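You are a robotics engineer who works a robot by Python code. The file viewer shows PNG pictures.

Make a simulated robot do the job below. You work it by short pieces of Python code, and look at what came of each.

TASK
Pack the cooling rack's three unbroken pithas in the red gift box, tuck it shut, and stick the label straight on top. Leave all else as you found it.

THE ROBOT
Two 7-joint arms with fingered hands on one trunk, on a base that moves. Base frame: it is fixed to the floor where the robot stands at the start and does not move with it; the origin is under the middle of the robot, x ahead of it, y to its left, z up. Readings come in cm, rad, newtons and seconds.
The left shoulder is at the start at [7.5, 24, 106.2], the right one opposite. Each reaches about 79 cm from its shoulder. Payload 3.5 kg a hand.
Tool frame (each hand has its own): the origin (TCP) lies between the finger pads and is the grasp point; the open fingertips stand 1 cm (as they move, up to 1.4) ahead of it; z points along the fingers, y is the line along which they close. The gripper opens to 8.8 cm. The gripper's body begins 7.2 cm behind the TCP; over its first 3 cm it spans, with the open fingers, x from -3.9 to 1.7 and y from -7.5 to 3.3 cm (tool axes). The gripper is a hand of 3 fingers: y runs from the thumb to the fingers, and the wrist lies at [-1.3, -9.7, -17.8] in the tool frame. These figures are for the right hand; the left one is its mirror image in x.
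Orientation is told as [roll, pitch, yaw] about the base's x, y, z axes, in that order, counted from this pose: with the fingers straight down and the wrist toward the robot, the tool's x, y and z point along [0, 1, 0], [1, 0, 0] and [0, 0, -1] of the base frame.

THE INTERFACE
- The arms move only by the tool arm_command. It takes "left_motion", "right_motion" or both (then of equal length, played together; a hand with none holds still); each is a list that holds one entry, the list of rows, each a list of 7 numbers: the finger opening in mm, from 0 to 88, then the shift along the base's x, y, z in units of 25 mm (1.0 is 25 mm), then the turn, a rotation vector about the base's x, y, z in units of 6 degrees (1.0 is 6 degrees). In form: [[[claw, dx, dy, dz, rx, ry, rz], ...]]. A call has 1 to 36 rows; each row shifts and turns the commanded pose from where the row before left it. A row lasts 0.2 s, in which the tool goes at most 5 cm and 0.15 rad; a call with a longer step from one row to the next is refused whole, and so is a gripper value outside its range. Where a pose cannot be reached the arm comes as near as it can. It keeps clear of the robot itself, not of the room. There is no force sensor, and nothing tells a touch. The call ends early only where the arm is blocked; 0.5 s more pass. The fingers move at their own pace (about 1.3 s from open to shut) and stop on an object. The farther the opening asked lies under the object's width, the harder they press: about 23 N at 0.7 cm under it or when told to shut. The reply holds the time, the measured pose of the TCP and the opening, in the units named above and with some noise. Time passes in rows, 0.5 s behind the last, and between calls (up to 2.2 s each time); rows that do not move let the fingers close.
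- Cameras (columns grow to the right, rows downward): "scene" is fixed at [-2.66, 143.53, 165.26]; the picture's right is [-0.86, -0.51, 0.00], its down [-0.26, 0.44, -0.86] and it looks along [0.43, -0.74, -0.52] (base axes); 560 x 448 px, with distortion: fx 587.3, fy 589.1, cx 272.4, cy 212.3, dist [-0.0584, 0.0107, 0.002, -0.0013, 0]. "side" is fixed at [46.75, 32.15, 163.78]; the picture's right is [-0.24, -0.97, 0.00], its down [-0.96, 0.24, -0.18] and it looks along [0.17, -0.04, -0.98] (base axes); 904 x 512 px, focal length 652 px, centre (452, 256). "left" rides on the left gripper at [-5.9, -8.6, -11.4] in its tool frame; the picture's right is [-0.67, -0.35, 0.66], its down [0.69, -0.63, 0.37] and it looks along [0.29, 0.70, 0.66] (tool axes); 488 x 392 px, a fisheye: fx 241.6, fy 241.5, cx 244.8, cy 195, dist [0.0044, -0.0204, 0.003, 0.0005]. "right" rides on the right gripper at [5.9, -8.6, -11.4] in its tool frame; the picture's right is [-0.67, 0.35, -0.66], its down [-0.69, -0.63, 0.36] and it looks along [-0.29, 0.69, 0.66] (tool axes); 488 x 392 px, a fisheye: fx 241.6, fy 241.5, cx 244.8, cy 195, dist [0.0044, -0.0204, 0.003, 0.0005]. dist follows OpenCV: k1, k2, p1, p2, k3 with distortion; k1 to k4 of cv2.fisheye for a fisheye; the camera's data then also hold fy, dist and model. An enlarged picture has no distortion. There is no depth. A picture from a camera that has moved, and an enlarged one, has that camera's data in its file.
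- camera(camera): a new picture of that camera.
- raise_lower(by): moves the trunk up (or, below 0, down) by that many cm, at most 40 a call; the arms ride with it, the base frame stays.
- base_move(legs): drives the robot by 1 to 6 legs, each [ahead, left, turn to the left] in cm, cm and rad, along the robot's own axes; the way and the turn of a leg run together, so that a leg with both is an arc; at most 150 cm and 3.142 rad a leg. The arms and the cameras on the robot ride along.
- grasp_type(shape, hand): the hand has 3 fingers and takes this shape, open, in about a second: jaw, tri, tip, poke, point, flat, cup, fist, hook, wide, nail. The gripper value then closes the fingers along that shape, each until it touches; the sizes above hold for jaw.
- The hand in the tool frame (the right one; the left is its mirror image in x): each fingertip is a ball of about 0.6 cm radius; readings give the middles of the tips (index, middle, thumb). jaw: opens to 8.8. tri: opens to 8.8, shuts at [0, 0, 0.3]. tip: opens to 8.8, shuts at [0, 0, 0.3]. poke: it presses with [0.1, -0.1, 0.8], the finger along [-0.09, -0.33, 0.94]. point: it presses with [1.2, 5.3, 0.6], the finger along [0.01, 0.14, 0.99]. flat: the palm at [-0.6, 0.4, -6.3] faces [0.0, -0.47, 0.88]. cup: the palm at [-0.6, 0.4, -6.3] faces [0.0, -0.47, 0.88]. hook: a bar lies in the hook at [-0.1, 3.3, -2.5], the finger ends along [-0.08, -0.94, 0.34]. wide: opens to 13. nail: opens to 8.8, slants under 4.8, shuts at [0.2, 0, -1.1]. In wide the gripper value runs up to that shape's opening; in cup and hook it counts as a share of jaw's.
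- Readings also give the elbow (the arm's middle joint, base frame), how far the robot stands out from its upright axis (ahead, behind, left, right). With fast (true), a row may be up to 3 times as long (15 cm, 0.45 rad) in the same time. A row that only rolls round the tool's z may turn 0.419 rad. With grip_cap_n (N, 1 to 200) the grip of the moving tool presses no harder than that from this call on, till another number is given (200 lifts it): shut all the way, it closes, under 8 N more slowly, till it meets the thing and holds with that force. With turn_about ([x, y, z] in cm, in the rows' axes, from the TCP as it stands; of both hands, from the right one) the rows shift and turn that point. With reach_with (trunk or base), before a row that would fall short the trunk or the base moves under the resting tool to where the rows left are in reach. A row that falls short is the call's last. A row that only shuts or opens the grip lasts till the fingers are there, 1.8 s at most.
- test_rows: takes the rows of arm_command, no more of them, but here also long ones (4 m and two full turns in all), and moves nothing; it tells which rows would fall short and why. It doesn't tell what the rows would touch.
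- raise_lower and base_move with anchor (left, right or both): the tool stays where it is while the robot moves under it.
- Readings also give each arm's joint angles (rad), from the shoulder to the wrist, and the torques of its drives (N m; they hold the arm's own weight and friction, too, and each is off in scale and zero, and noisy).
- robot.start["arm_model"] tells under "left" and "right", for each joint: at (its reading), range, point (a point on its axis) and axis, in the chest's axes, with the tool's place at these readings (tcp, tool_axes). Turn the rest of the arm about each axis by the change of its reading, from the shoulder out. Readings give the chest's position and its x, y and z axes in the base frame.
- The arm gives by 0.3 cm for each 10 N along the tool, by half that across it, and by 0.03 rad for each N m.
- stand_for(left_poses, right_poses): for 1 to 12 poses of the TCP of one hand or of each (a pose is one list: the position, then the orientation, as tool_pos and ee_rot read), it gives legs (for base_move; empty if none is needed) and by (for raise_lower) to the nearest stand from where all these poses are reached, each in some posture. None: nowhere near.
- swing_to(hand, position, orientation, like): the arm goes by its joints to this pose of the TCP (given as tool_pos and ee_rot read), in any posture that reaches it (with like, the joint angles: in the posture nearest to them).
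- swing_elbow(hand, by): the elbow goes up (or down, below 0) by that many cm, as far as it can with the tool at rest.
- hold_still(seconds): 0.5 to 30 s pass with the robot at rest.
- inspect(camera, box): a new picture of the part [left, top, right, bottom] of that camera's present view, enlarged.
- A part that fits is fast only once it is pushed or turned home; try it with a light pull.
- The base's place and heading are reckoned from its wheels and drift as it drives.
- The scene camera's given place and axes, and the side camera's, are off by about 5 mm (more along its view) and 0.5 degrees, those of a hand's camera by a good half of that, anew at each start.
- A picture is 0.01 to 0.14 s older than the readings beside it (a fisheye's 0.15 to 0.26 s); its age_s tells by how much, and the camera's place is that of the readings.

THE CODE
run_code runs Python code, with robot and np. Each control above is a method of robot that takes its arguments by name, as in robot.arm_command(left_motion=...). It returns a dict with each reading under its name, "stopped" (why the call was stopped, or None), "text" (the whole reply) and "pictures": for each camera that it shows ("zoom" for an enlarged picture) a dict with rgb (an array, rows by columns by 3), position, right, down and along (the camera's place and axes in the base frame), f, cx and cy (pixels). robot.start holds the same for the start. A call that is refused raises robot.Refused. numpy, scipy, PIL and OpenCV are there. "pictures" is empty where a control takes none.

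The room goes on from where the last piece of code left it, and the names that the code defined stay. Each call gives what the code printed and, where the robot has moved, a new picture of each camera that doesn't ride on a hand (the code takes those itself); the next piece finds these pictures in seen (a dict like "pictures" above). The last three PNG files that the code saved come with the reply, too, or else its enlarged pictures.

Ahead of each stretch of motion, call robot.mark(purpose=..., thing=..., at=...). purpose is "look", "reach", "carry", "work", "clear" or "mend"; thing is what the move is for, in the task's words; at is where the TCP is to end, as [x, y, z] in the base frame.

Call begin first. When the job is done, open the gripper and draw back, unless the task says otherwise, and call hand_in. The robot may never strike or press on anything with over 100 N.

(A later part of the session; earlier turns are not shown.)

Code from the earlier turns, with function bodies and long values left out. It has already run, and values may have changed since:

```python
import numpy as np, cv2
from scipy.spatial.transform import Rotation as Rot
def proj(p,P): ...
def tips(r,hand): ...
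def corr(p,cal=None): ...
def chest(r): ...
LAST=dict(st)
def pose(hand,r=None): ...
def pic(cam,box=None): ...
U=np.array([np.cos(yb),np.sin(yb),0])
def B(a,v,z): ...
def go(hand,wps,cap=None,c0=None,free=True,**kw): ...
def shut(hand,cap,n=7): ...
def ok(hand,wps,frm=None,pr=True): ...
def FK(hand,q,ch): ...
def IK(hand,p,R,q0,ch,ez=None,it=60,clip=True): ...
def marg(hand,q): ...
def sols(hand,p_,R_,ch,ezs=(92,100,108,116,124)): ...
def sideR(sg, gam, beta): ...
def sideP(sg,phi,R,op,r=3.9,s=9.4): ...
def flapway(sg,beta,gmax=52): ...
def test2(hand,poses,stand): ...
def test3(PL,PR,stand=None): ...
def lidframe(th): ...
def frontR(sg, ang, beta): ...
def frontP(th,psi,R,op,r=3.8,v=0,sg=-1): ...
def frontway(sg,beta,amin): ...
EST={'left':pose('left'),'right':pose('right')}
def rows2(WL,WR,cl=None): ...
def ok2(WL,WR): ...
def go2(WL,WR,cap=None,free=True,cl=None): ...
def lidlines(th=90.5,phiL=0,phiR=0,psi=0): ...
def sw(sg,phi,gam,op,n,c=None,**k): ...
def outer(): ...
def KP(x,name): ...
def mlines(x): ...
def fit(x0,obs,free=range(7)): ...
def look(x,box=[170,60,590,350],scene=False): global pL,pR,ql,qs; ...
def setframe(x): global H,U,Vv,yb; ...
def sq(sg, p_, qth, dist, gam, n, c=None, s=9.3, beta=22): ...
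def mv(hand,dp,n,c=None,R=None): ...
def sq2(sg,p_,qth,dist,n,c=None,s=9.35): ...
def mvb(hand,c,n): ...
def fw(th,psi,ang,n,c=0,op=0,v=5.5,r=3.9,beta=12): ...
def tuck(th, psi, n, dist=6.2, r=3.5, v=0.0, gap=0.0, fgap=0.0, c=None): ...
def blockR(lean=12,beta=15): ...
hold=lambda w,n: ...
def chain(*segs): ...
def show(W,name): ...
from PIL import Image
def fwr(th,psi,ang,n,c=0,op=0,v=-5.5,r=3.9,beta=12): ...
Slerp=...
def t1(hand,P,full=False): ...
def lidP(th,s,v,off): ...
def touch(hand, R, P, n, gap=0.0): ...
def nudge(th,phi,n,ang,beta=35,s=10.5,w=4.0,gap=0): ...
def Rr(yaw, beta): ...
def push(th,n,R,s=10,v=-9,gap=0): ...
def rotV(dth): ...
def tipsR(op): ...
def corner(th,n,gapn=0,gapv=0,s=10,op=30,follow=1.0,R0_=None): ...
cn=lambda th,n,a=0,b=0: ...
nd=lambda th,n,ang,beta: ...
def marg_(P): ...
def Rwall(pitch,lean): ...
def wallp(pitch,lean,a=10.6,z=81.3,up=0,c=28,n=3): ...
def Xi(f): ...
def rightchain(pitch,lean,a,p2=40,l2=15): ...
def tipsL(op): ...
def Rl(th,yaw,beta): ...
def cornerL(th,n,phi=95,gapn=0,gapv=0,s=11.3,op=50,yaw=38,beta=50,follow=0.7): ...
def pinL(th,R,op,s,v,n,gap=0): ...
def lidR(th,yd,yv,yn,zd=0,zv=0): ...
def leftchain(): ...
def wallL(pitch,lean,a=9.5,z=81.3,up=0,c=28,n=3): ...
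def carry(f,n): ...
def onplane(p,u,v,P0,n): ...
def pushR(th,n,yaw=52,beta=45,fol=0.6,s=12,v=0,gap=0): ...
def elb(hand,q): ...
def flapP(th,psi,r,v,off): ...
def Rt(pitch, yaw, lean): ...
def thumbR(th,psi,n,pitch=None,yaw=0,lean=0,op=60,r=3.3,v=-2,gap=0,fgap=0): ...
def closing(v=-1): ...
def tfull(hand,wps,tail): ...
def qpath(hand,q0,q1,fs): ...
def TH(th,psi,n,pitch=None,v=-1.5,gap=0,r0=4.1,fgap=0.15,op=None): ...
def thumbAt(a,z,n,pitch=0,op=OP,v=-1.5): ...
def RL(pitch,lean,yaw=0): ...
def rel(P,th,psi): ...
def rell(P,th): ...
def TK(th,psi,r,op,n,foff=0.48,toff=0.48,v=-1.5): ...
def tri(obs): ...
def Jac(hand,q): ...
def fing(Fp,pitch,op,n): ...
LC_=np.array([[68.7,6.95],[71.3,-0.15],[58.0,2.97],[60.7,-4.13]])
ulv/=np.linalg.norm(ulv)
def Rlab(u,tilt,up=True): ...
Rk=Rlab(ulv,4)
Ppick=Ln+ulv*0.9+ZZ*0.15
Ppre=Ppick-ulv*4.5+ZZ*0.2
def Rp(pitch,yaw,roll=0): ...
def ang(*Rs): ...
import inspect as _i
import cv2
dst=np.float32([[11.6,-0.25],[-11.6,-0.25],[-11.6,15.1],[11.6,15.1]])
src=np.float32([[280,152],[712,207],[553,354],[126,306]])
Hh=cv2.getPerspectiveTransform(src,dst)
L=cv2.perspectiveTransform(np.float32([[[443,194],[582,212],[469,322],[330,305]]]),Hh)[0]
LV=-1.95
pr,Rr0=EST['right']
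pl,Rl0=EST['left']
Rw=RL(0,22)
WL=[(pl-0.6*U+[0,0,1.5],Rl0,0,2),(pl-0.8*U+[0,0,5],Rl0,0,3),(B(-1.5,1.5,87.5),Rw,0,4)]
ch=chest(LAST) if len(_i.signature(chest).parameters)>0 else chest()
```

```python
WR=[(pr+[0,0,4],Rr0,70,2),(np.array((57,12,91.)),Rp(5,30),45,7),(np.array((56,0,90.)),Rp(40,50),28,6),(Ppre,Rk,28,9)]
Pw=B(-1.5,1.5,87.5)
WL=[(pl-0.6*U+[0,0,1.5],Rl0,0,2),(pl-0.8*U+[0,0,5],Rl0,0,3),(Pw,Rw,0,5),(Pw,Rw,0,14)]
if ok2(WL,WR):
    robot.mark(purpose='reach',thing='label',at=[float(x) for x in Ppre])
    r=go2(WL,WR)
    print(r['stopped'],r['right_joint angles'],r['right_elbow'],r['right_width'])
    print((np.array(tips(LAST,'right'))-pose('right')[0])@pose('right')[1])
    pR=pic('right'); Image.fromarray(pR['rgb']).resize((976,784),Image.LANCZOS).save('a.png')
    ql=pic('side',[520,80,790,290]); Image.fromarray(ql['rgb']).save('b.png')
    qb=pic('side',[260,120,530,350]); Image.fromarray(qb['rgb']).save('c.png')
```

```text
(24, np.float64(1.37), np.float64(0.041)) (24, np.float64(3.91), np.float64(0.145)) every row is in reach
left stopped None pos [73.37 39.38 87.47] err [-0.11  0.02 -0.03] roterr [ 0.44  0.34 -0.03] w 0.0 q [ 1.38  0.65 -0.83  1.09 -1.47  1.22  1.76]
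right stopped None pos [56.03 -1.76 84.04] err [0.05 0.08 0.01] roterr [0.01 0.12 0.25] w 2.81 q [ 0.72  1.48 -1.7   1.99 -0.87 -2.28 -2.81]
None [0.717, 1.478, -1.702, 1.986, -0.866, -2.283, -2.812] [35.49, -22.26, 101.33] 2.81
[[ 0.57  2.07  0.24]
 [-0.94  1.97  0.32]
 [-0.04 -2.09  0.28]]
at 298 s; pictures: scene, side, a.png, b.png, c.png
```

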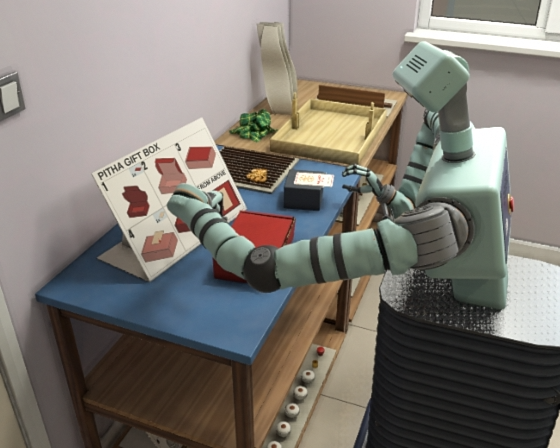

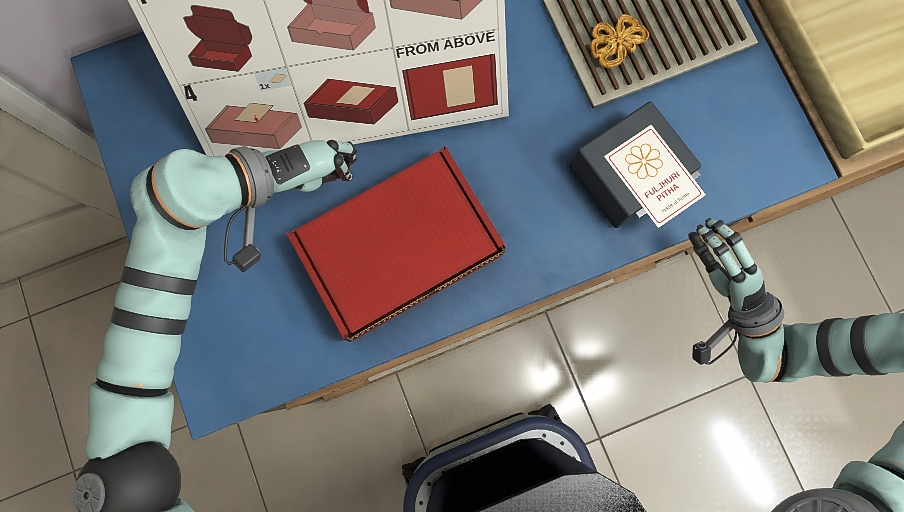

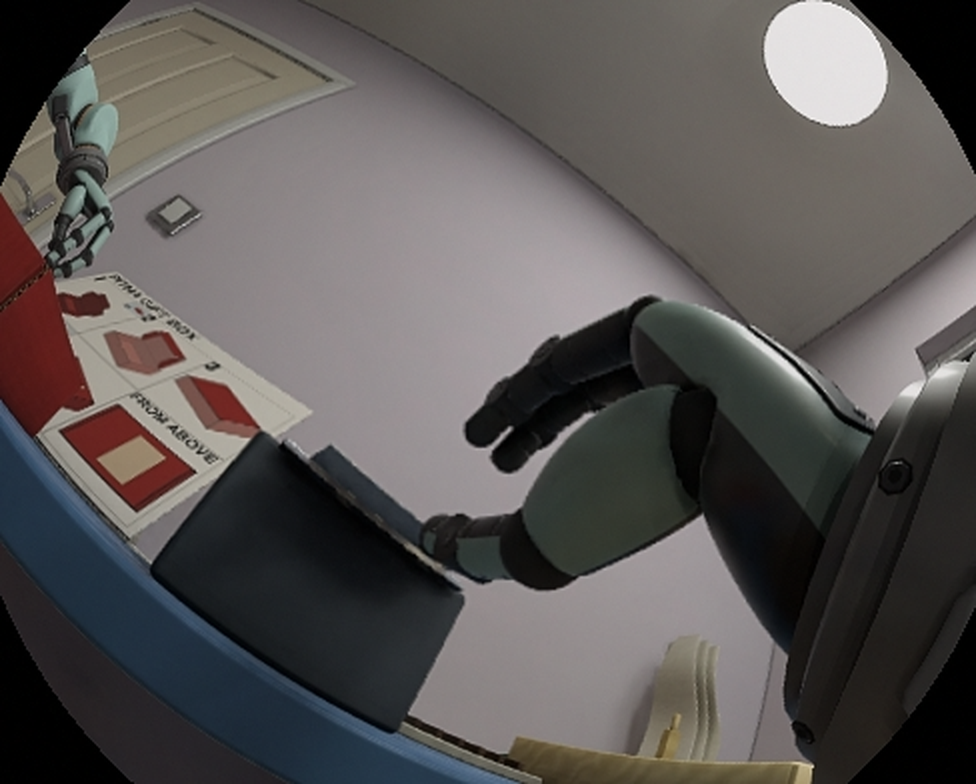

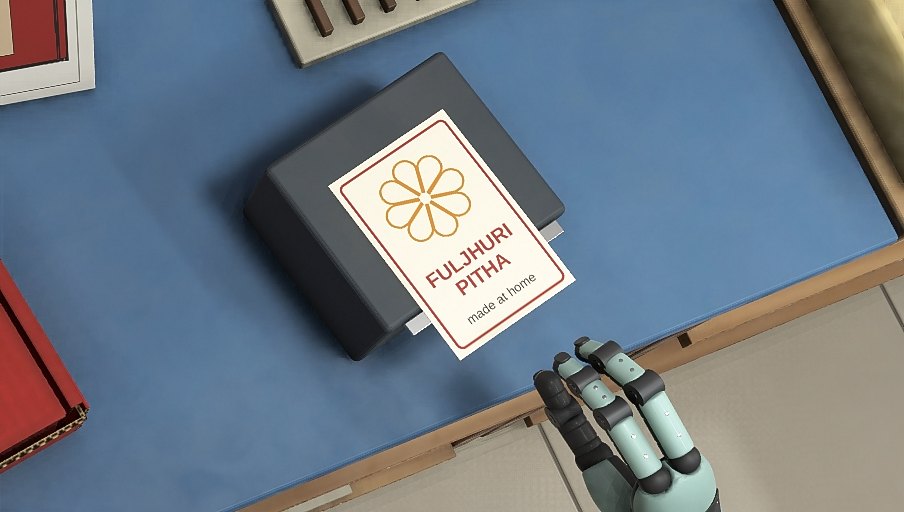

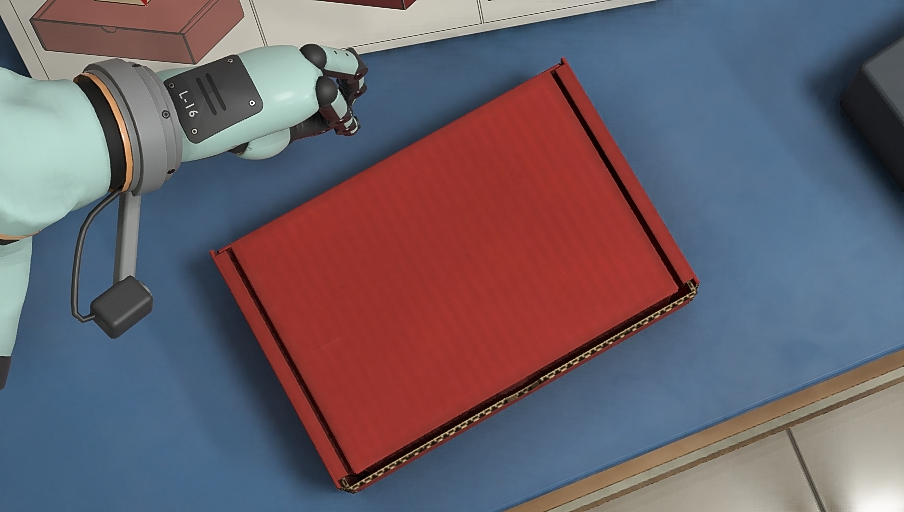

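```python
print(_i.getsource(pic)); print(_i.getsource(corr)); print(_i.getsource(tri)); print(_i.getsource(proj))
zR=pic('right',[125,185,265,310]); Image.fromarray(zR['rgb']).resize((976,784),Image.LANCZOS).save('a.png'); print(zR['rgb'].shape)
zs=pic('scene',[275,155,385,225]); Image.fromarray(zs['rgb']).resize((1120,896),Image.LANCZOS).save('b.png'); print(zs['rgb'].shape)
zl=pic('side',[595,115,755,265]); Image.fromarray(zl['rgb']).save('c.png')
for P in LC_: print(P,proj(zR,P)*2,proj(zs,P)*2,proj(zl,P))
for P in tips(LAST,'right'): print(P,proj(zR,P)*2,proj(zs,P)*2,proj(zl,P))
```

```text
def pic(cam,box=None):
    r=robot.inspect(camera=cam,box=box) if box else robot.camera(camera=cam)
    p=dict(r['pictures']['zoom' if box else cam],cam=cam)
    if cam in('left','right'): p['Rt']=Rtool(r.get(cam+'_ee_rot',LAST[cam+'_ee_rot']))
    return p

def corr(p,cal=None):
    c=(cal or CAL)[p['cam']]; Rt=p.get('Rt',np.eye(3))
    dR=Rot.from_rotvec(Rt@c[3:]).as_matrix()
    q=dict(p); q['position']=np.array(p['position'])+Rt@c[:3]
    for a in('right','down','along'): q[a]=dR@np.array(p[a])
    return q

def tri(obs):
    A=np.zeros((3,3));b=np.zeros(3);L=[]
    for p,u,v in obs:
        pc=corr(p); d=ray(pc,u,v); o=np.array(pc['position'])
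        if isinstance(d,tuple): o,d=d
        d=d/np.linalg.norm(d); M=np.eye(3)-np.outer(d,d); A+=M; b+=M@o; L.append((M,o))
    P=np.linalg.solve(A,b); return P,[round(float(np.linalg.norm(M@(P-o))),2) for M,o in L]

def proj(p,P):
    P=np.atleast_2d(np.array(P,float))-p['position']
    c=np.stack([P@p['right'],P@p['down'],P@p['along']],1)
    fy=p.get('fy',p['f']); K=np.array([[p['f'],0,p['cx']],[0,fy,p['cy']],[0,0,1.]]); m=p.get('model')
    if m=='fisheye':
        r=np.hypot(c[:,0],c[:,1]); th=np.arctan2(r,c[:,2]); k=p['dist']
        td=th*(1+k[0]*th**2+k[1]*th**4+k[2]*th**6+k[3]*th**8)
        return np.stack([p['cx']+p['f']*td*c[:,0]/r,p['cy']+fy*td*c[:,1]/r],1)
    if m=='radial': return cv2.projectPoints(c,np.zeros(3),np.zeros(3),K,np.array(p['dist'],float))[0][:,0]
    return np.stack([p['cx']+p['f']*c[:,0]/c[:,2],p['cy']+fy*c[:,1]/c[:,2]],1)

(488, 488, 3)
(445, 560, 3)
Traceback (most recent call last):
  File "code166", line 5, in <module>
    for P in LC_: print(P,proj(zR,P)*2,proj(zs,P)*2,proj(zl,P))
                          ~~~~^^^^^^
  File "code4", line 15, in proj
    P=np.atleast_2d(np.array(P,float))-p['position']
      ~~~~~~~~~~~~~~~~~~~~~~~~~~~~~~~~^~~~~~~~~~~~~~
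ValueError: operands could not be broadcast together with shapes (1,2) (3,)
at 301 s; pictures: a.png, b.png, c.png
```

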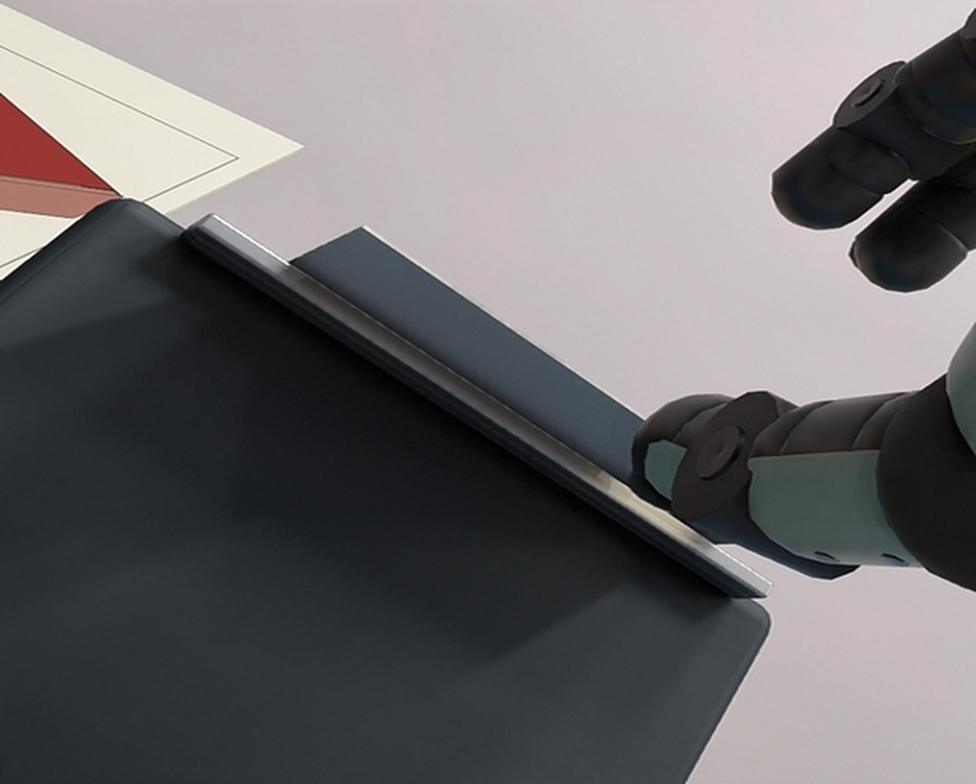

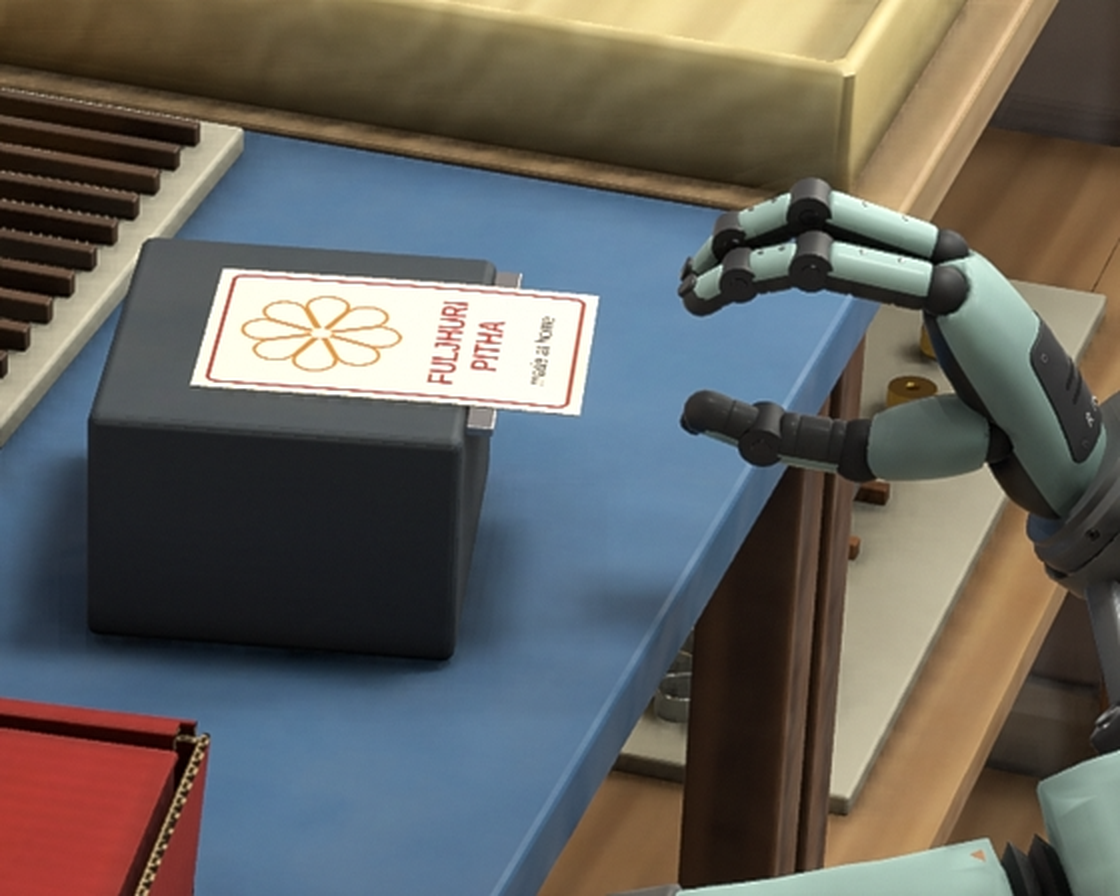

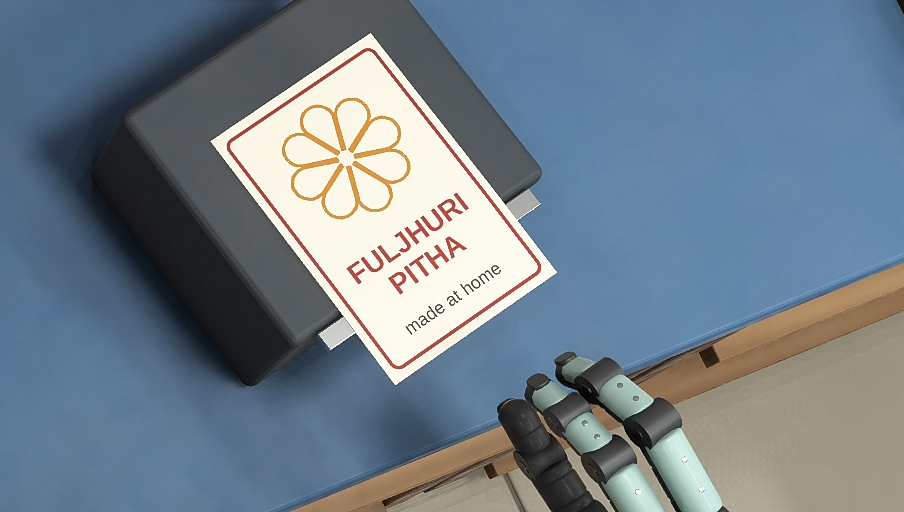

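```python
sR=np.array([488/976,488/784]); ss=np.array([560/1120,445/896])
nL=tri([(zR,*(np.array([364,227])*sR)),(zl,396,384),(zs,*(np.array([580,414])*ss))]); print('nL',nL)
print(tri([(zR,*(np.array([364,227])*sR)),(zl,396,384)]),tri([(zl,396,384),(zs,*(np.array([580,414])*ss))]))
nR=tri([(zl,557,271),(zs,*(np.array([599,296])*ss))]); fL=tri([(zl,211,141),(zs,*(np.array([191,385])*ss))]); fR=tri([(zl,371,33),(zs,*(np.array([222,269])*ss))])
print(nR,fL,fR)
print('plate',tri([(zR,*(np.array([214,214])*sR)),(zl,331,350),(zs,*(np.array([492,430])*ss))]),tri([(zR,*(np.array([773,584])*sR)),(zl,541,203),(zs,*(np.array([522,274])*ss))]))
for P in tips(LAST,'right'): print(P,proj(corr(zR),P)/sR,proj(corr(zs),P)/ss,proj(corr(zl),P))
print(LC_)
```

```text
nL (array([58.09,  2.93, 83.47]), [0.17, 0.03, 0.15])
(array([58.09,  2.95, 83.35]), [0.08, 0.08]) (array([58.04,  2.96, 83.65]), [0.02, 0.02])
(array([60.7 , -4.12, 83.64]), [0.03, 0.03]) (array([68.68,  6.96, 83.67]), [0.0, 0.0]) (array([71.35, -0.11, 83.66]), [0.03, 0.03])
plate (array([59.93,  4.88, 83.42]), [0.12, 0.05, 0.09]) (array([63.42, -4.38, 83.48]), [0.15, 0.03, 0.13])
[56.19 -1.09 86.09] [[837.71 177.95]] [[699.3  297.19]] [[541.19 391.84]]
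[56.79 -2.48 85.98] [[916.81 253.7 ]] [[699.4  276.99]] [[571.93 367.4 ]]
[56.16 -1.75 81.94] [[722.08 452.84]] [[700.99 414.22]] [[517.02 412.12]]
[[68.7   6.95]
 [71.3  -0.15]
 [58.    2.97]
 [60.7  -4.13]]
at 301 s; pictures: none, as the robot has not moved
```

```python
ch=chest(LAST); q0=np.array(LAST['right_joint angles'])
print(ch[0])
def cont(hand,q,p1,R1,ch_,ez,n=8,ch0=None):
    pp,RR,P,A=FK(hand,q,ch_); e0=P[3,2]
    S=Slerp([0,1],Rot.from_matrix([RR,R1])); okk=True; mm=9
    for f in np.linspace(0,1,n+1)[1:]:
        q,P,s_=IK(hand,pp+(p1-pp)*f,S(f).as_matrix(),q,ch_,e0+(ez-e0)*f,clip=False,it=80); okk=s_; mm=min(mm,marg(hand,q))
    return q,okk,mm
def Rhold(u,tilt,dyaw):
    # hand yawed by dyaw about the label's normal
    R=Rlab(u,tilt); return Rot.from_rotvec(R[:,1]*np.radians(dyaw)).as_matrix()@R
for dz in (0,8,-8):
  ch_=(ch[0]+[0,0,dz],ch[1])
  for dy in (0,15,30,45):
    out=[]
    for nm,p_,R_ in [('pick',Ppick,Rhold(ulv,2,dy)),('place',B(12,LV,85.5),Rhold(U,15,dy)),('back',B(16,LV,85.5),Rhold(U,15,dy))]:
        best=None
        for ez in range(84,124,4):
            q,s_,mm=cont('right',q0,p_,R_,ch_,ez+dz,n=6)
            if s_ and (best is None or marg('right',q)>best[0]): best=(marg('right',q),ez+dz,q)
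        out.append(f"{nm} "+(f"m{best[0]:.2f} ez{best[1]} {best[2][4:]}" if best else 'none'))
    print(dz,dy,' | '.join(out))
```

```text
[ 14.93  27.94 106.5 ]
0 0 pick m0.21 ez100 [-0.76 -2.28 -2.79] | place m-0.27 ez96 [ 0.19 -2.56 -3.27] | back m-0.23 ez108 [ 2.07 -2.56 -1.68]
0 15 pick m0.41 ez88 [-2.14 -1.22 -2.59] | place m0.08 ez104 [ 0.57 -2.78 -2.57] | back m0.10 ez100 [ 0.25 -2.7  -2.9 ]
0 30 pick m0.71 ez92 [-2.   -1.53 -2.29] | place m0.20 ez104 [-0.09 -2.31 -2.8 ] | back m0.17 ez104 [ 0.14 -2.61 -2.63]
0 45 pick m0.91 ez96 [-1.7  -1.95 -2.  ] | place m0.24 ez104 [-0.49 -2.06 -2.71] | back m0.18 ez104 [-0.41 -2.22 -2.71]
8 0 pick m0.23 ez100 [-0.96 -2.16 -2.77] | place m-0.05 ez100 [ 0.23 -2.61 -3.05] | back m-0.35 ez96 [-0.13 -2.47 -3.35]
8 15 pick m0.56 ez92 [-2.21 -1.45 -2.44] | place m0.23 ez104 [ 0.22 -2.55 -2.77] | back m-0.12 ez100 [-0.18 -2.38 -3.12]
8 30 pick m0.81 ez96 [-1.9  -1.8  -2.19] | place m0.15 ez104 [-0.31 -2.18 -2.85] | back m0.24 ez104 [-0.15 -2.42 -2.76]
8 45 pick m0.78 ez96 [-1.85 -2.08 -1.8 ] | place m0.30 ez104 [-0.66 -1.98 -2.7 ] | back m0.27 ez104 [-0.61 -2.11 -2.73]
-8 0 pick m0.22 ez100 [-0.65 -2.33 -2.78] | place m-0.07 ez96 [ 0.61 -2.8  -3.07] | back m-0.06 ez108 [ 1.94 -2.47 -1.76]
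-8 15 pick m0.45 ez80 [-2.33 -0.89 -2.55] | place m0.08 ez104 [ 0.71 -2.78 -2.56] | back m-0.00 ez100 [ 0.58 -2.87 -2.74]
-8 30 pick m0.66 ez88 [-2.   -1.32 -2.35] | place m0.21 ez104 [ 0.04 -2.31 -2.79] | back m0.16 ez104 [ 0.26 -2.62 -2.62]
-8 45 pick m0.88 ez92 [-1.82 -1.7  -2.03] | place m0.17 ez104 [-0.37 -2.07 -2.69] | back m0.13 ez104 [-0.3  -2.23 -2.7 ]
at 301 s; pictures: none, as the robot has not moved
```

```python
Ln=np.array([59.39,-0.585,83.55])
Rpk=Rhold(ulv,2,30); Ppick=Ln+1.3*ulv-0.3*Rpk[:,2]; Ppick[2]=83.7; print(Ppick)
WR=[(Ppick-1.8*ulv+[0,0,0.05],Rhold(ulv,2.5,22),22,4),(Ppick,Rpk,18,3)]
tail=[(Ppick+[0,0,4],Rhold(ulv,0,30),18),((Ppick+B(12,LV,89))/2+[0,0,3],Rhold(U,5,30),18),(B(12,LV,89),Rhold(U,10,30),18),(B(12,LV,85.5),Rhold(U,17,30),18),(B(17,LV,85.5),Rhold(U,17,30),18)]
print(tfull('right',WR,tail))
if ok('right',WR) and tfull('right',WR,tail)[1].startswith('every'):
    robot.mark(purpose='reach',thing='label',at=[float(x) for x in Ppick])
    r=go('right',WR)
    zs=pic('scene',[275,155,385,225]); Image.fromarray(zs['rgb']).resize((1120,896),Image.LANCZOS).save('b.png')
    zl=pic('side',[595,115,755,265]); Image.fromarray(zl['rgb']).save('c.png')
    zR=pic('right',[160,140,340,320]); Image.fromarray(zR['rgb']).resize((900,900),Image.LANCZOS).save('a.png')
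```

```text
[60.42 -0.36 83.7 ]
((7, np.float64(0.95), np.float64(0.128)), 'every row is in reach')
(7, np.float64(0.95), np.float64(0.128)) every row is in reach
right stopped None pos [60.39 -0.35 83.65] err [-0.03  0.01 -0.05] roterr [-0.12  0.44 -0.07] w 1.85 q [ 0.86  1.41 -1.69  1.59 -1.22 -2.12 -2.31]
at 306 s; pictures: scene, side, b.png, c.png, a.png
```

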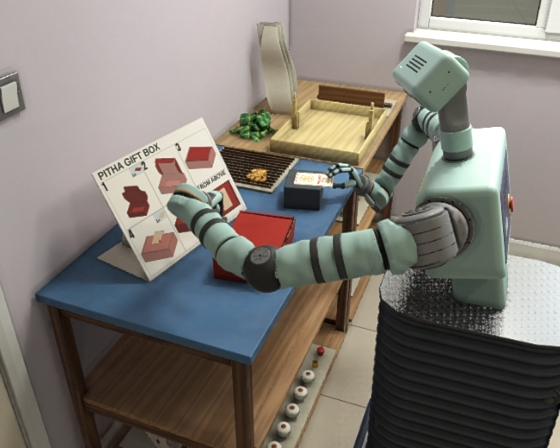

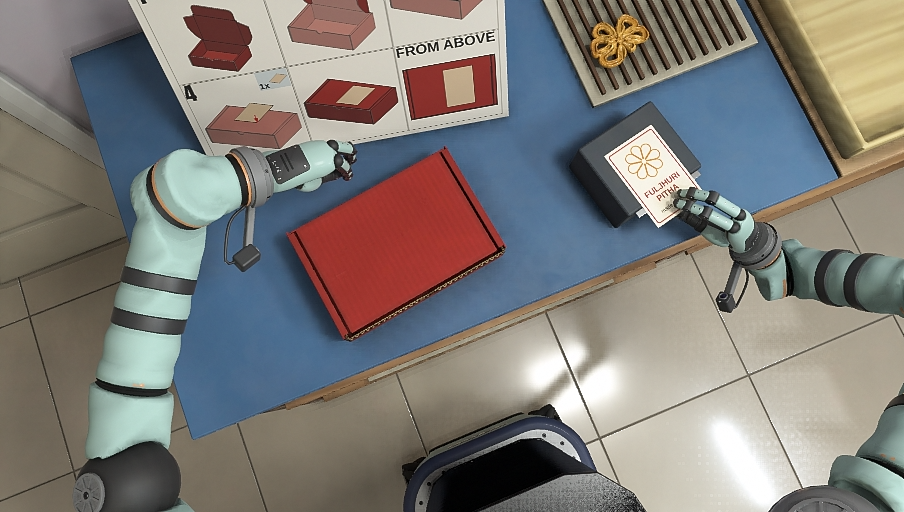

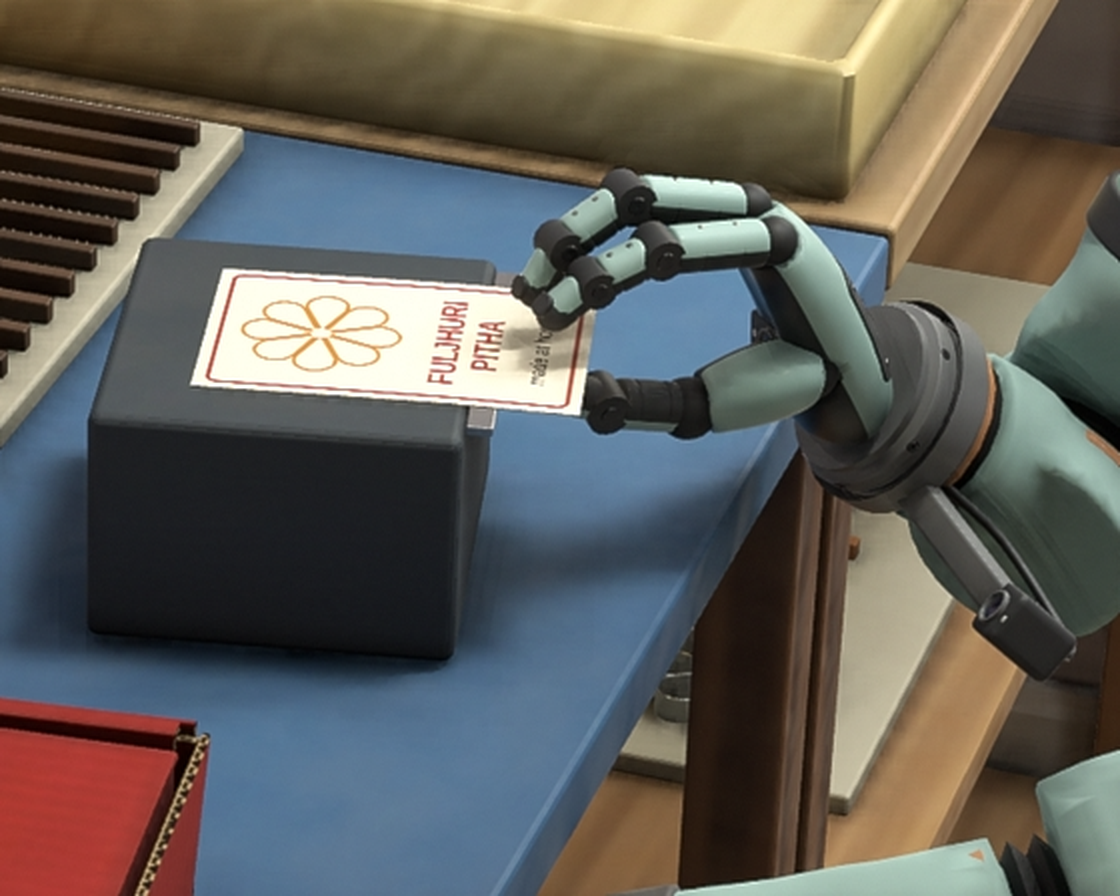

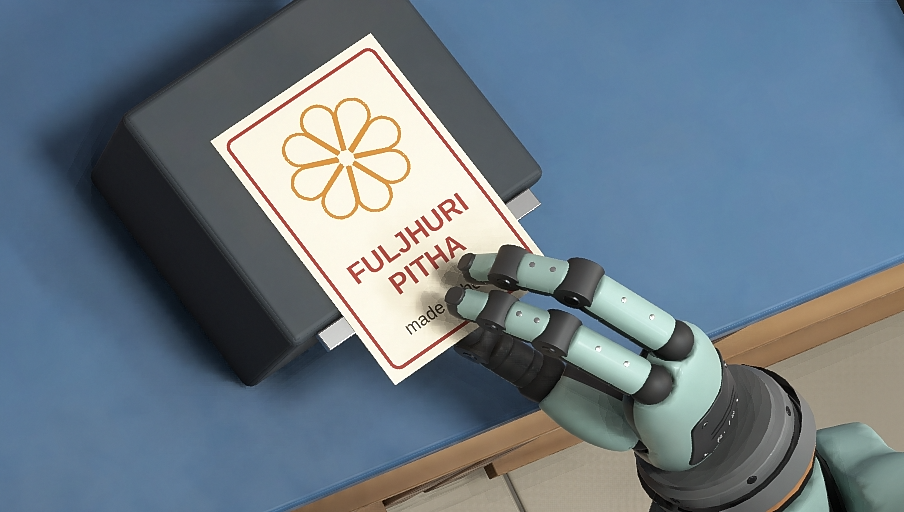

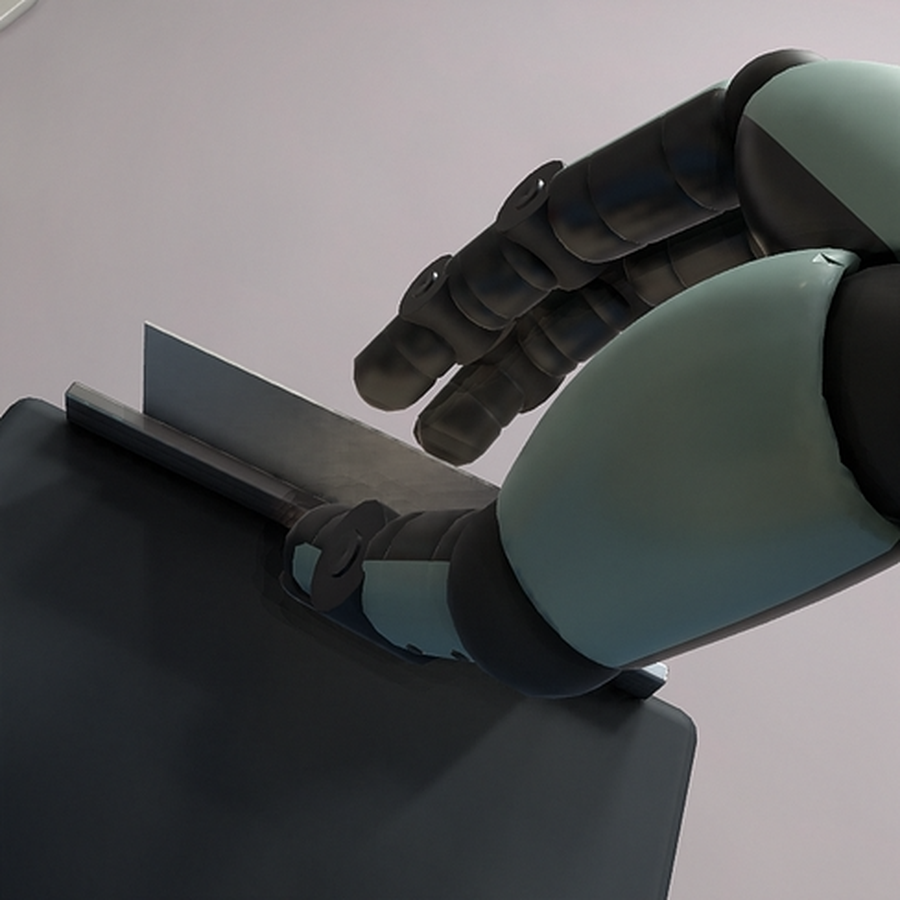

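```python
r=shut('right',8,5)
zs=pic('scene',[275,155,385,225]); Image.fromarray(zs['rgb']).resize((1120,896),Image.LANCZOS).save('b.png')
zl=pic('side',[595,115,755,265]); Image.fromarray(zl['rgb']).save('c.png')
zR=pic('right',[160,140,340,320]); Image.fromarray(zR['rgb']).resize((900,900),Image.LANCZOS).save('a.png')
print((np.array(tips(LAST,'right'))-pose('right')[0])@pose('right')[1])
```

```text
shut 310.1 None 0.0 [[0.5, 0.51, 0.26], [-1.07, 0.45, 0.17], [-0.03, -0.37, 0.23]] [60.41, -0.32, 83.65]
[[ 0.5   0.51  0.26]
 [-1.07  0.45  0.17]
 [-0.03 -0.37  0.23]]
at 311 s; pictures: scene, side, b.png, c.png, a.png
```

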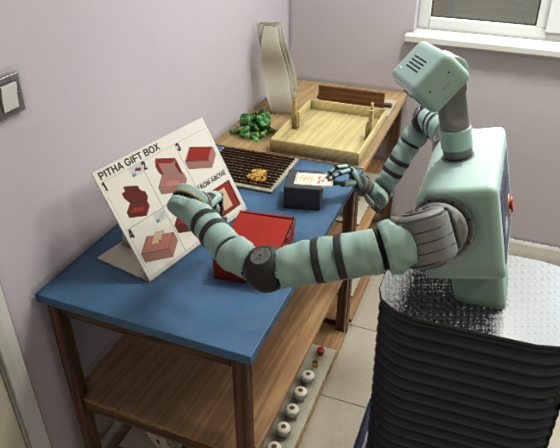

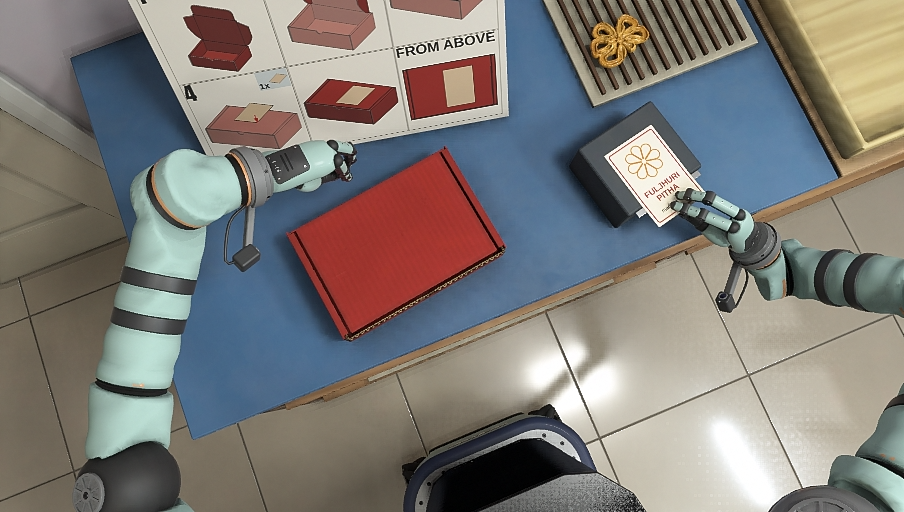

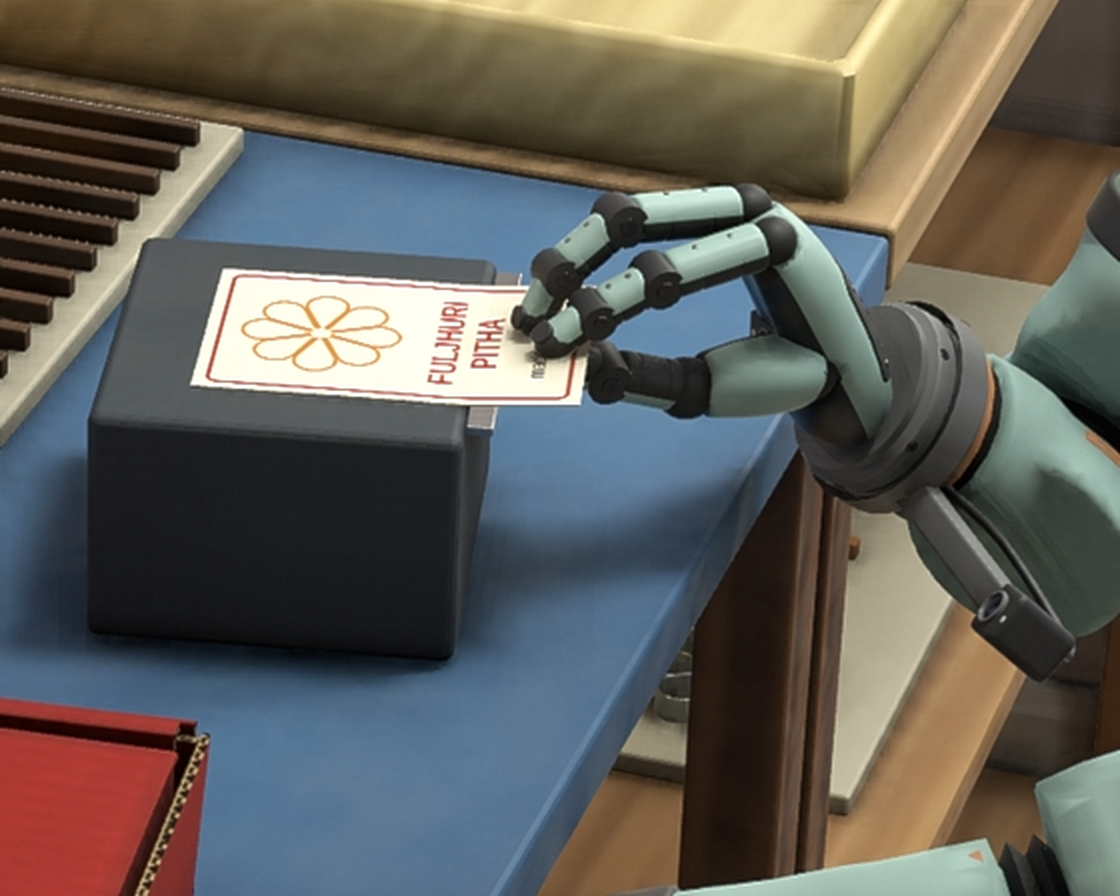

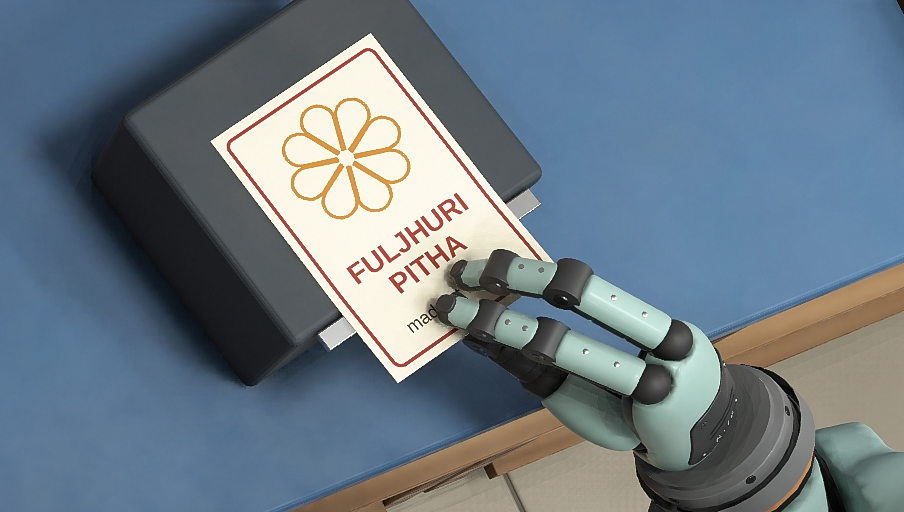

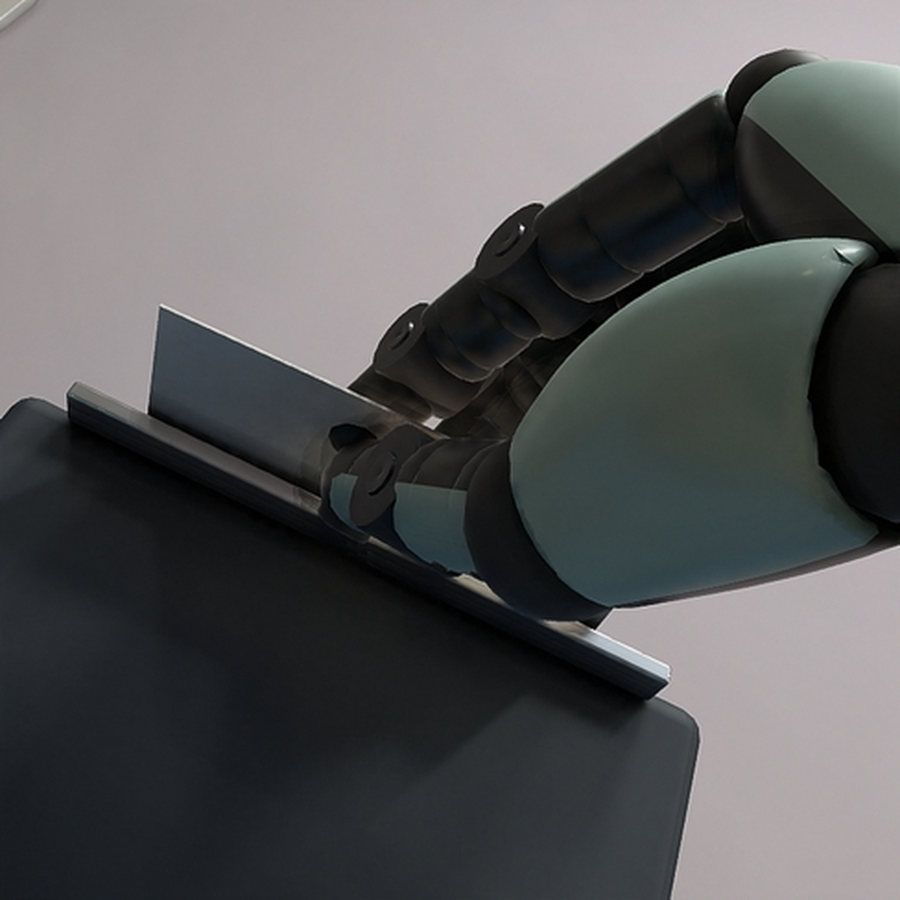

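```python
WR=[(Ppick+0.35*ulv+[0,0,1.5],Rhold(ulv,12,30),0,3),(Ppick+1.0*ulv+[0,0,3.8],Rhold(ulv,22,30),0,4)]
if ok('right',WR):
    robot.mark(purpose='carry',thing='label',at=[float(x) for x in B(12,LV,86)])
    r=go('right',WR)
    zs=pic('scene',[275,145,385,225]); Image.fromarray(zs['rgb']).resize((1120,896),Image.LANCZOS).save('b.png')
    zl=pic('side',[595,105,755,255]); Image.fromarray(zl['rgb']).save('c.png')
    zR=pic('right',[120,140,340,360]); Image.fromarray(zR['rgb']).resize((900,900),Image.LANCZOS).save('a.png')
    print(r['right_fingertips'])
```

```text
(7, np.float64(0.79), np.float64(0.072)) every row is in reach
right stopped None pos [61.41 -0.   87.49] err [ 0.06  0.01 -0.01] roterr [0.07 0.14 0.14] w 0.0 q [ 1.09  1.69 -1.82  1.89 -1.41 -1.58 -2.42]
[[0.49, 0.57, 0.36], [-0.9, 0.53, 0.3], [-0.03, -0.37, 0.23]]
at 316 s; pictures: scene, side, b.png, c.png, a.png
```

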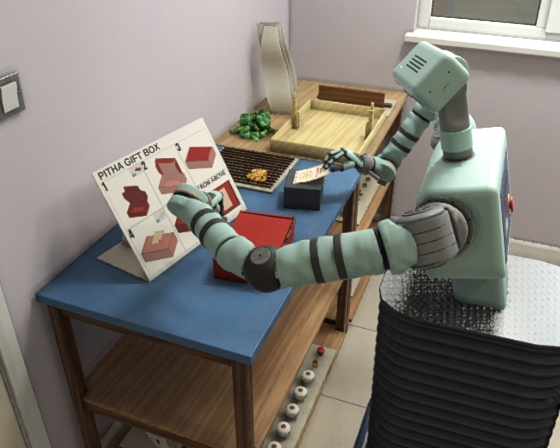

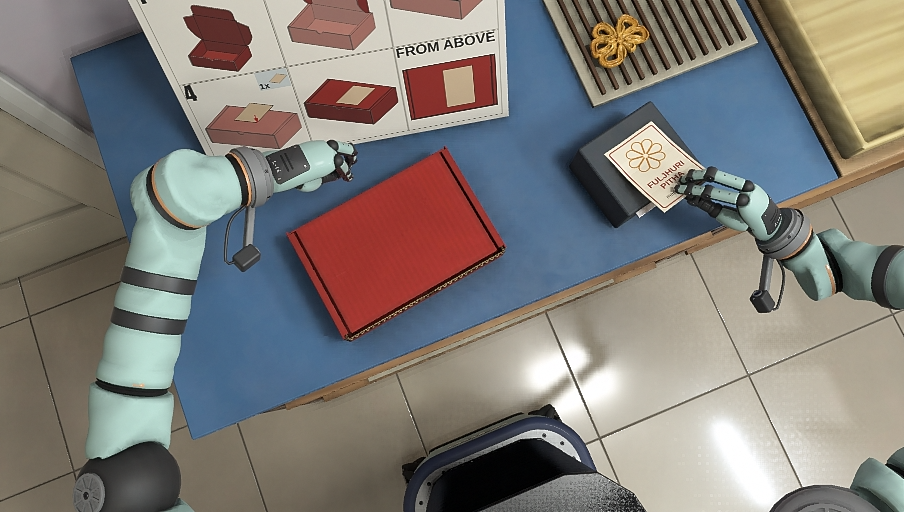

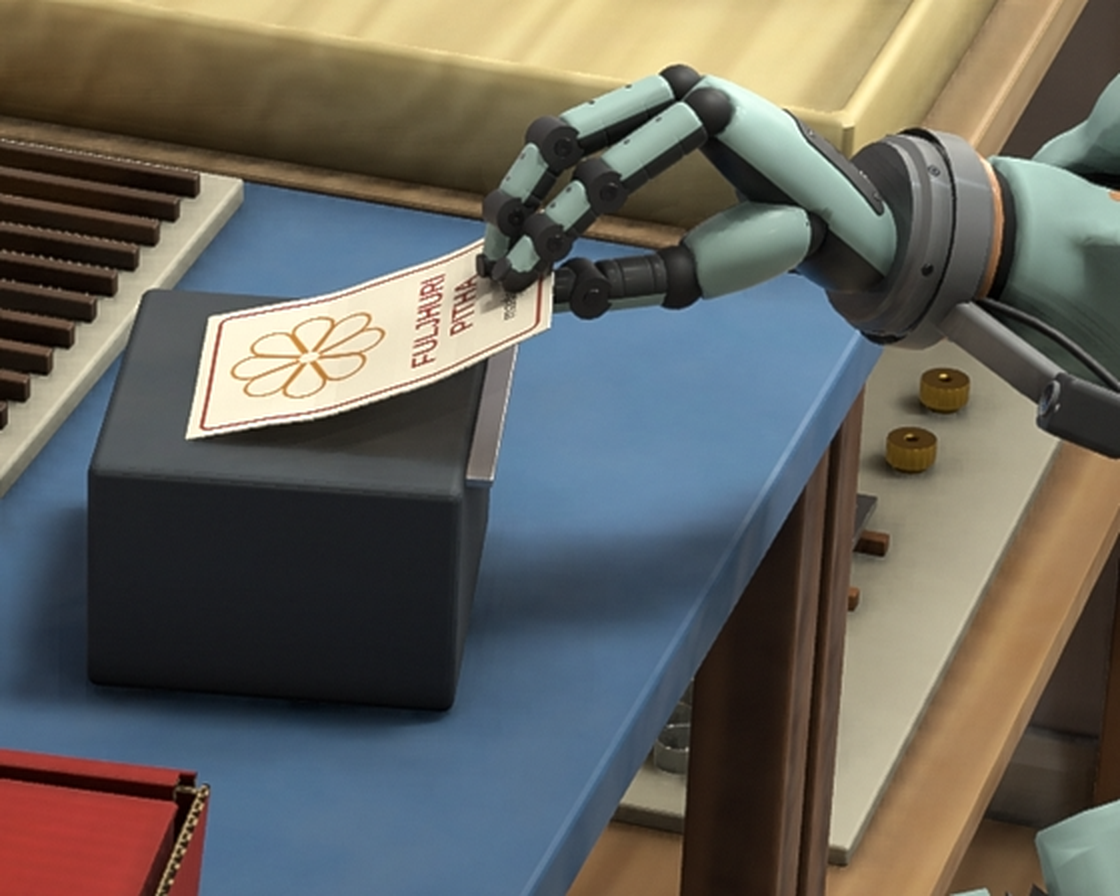

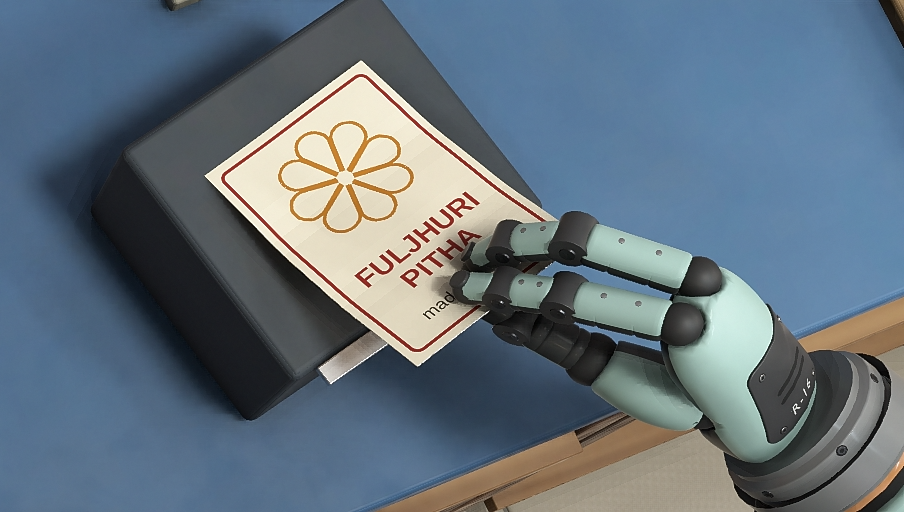

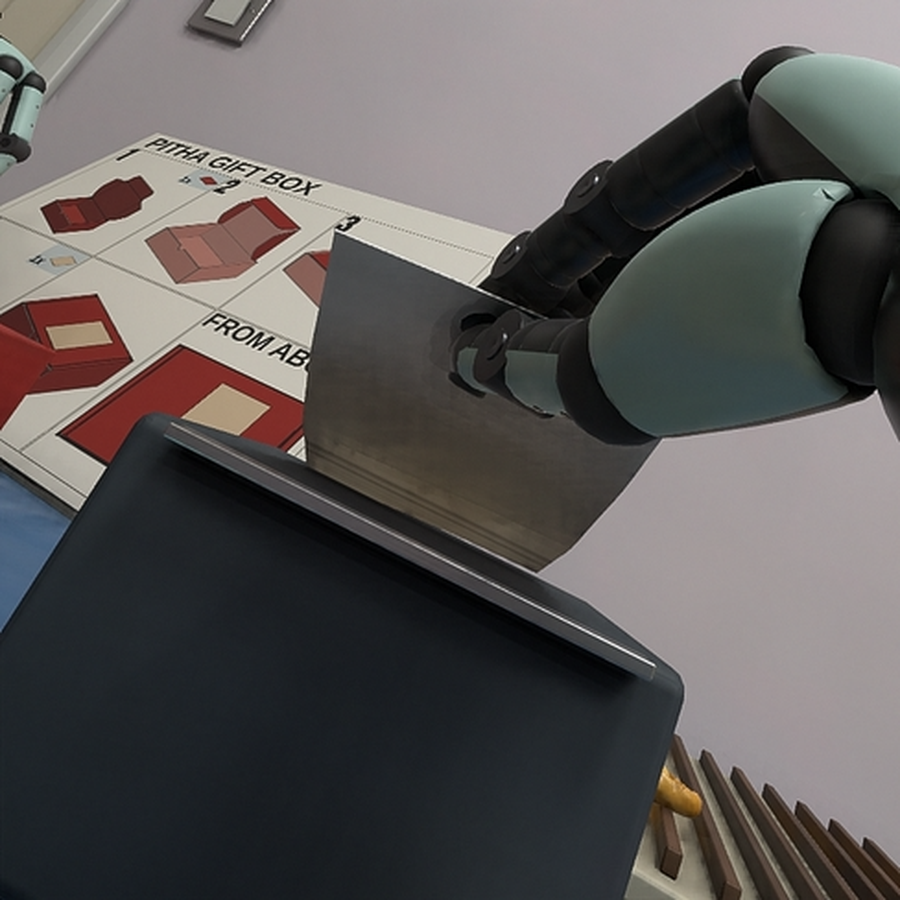

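```python
Ph=B(12,LV,90.5); Rh=Rhold(U,12,30)
P1=Ppick+1.0*ulv+[0,0,8.5]
WR=[(P1,Rhold(ulv,16,30),0,4),((P1+Ph)/2+[0,0,1.2],Rhold((U+ulv)/np.linalg.norm(U+ulv),12,30),0,7),(Ph,Rh,0,8)]
tail=[(B(12,LV,86),Rhold(U,17,30),0),(B(12,LV,85),Rhold(U,17,30),0),(B(17,LV,85.5),Rhold(U,17,30),0)]
tf=tfull('right',WR,tail); print(tf)
if tf[1].startswith('every'):
    r=go('right',WR); print(r['right_elbow'],r['right_fingertips'])
    zs=pic('scene',[200,185,320,280]); Image.fromarray(zs['rgb']).resize((1120,896),Image.LANCZOS).save('b.png')
    zl=pic('side',[270,120,530,350]); Image.fromarray(zl['rgb']).save('c.png')
    pR=pic('right'); pL=pic('left'); Image.fromarray(np.hstack([pR['rgb'],pL['rgb']])).resize((1952,784),Image.LANCZOS).save('a.png')
```

```text
((19, np.float64(3.09), np.float64(0.035)), 'every row is in reach')
right stopped None pos [61.28 32.59 90.58] err [-0.06  0.07  0.08] roterr [ 0.11 -0.07 -0.09] w 0.0 q [ 1.72  0.73 -2.19  2.05 -0.27 -2.16 -3.02]
[54.06, 0.96, 106.07] [[0.41, 0.42, 0.32], [-0.85, 0.61, 0.2], [-0.03, -0.37, 0.23]]
at 324 s; pictures: scene, side, b.png, c.png, a.png
```

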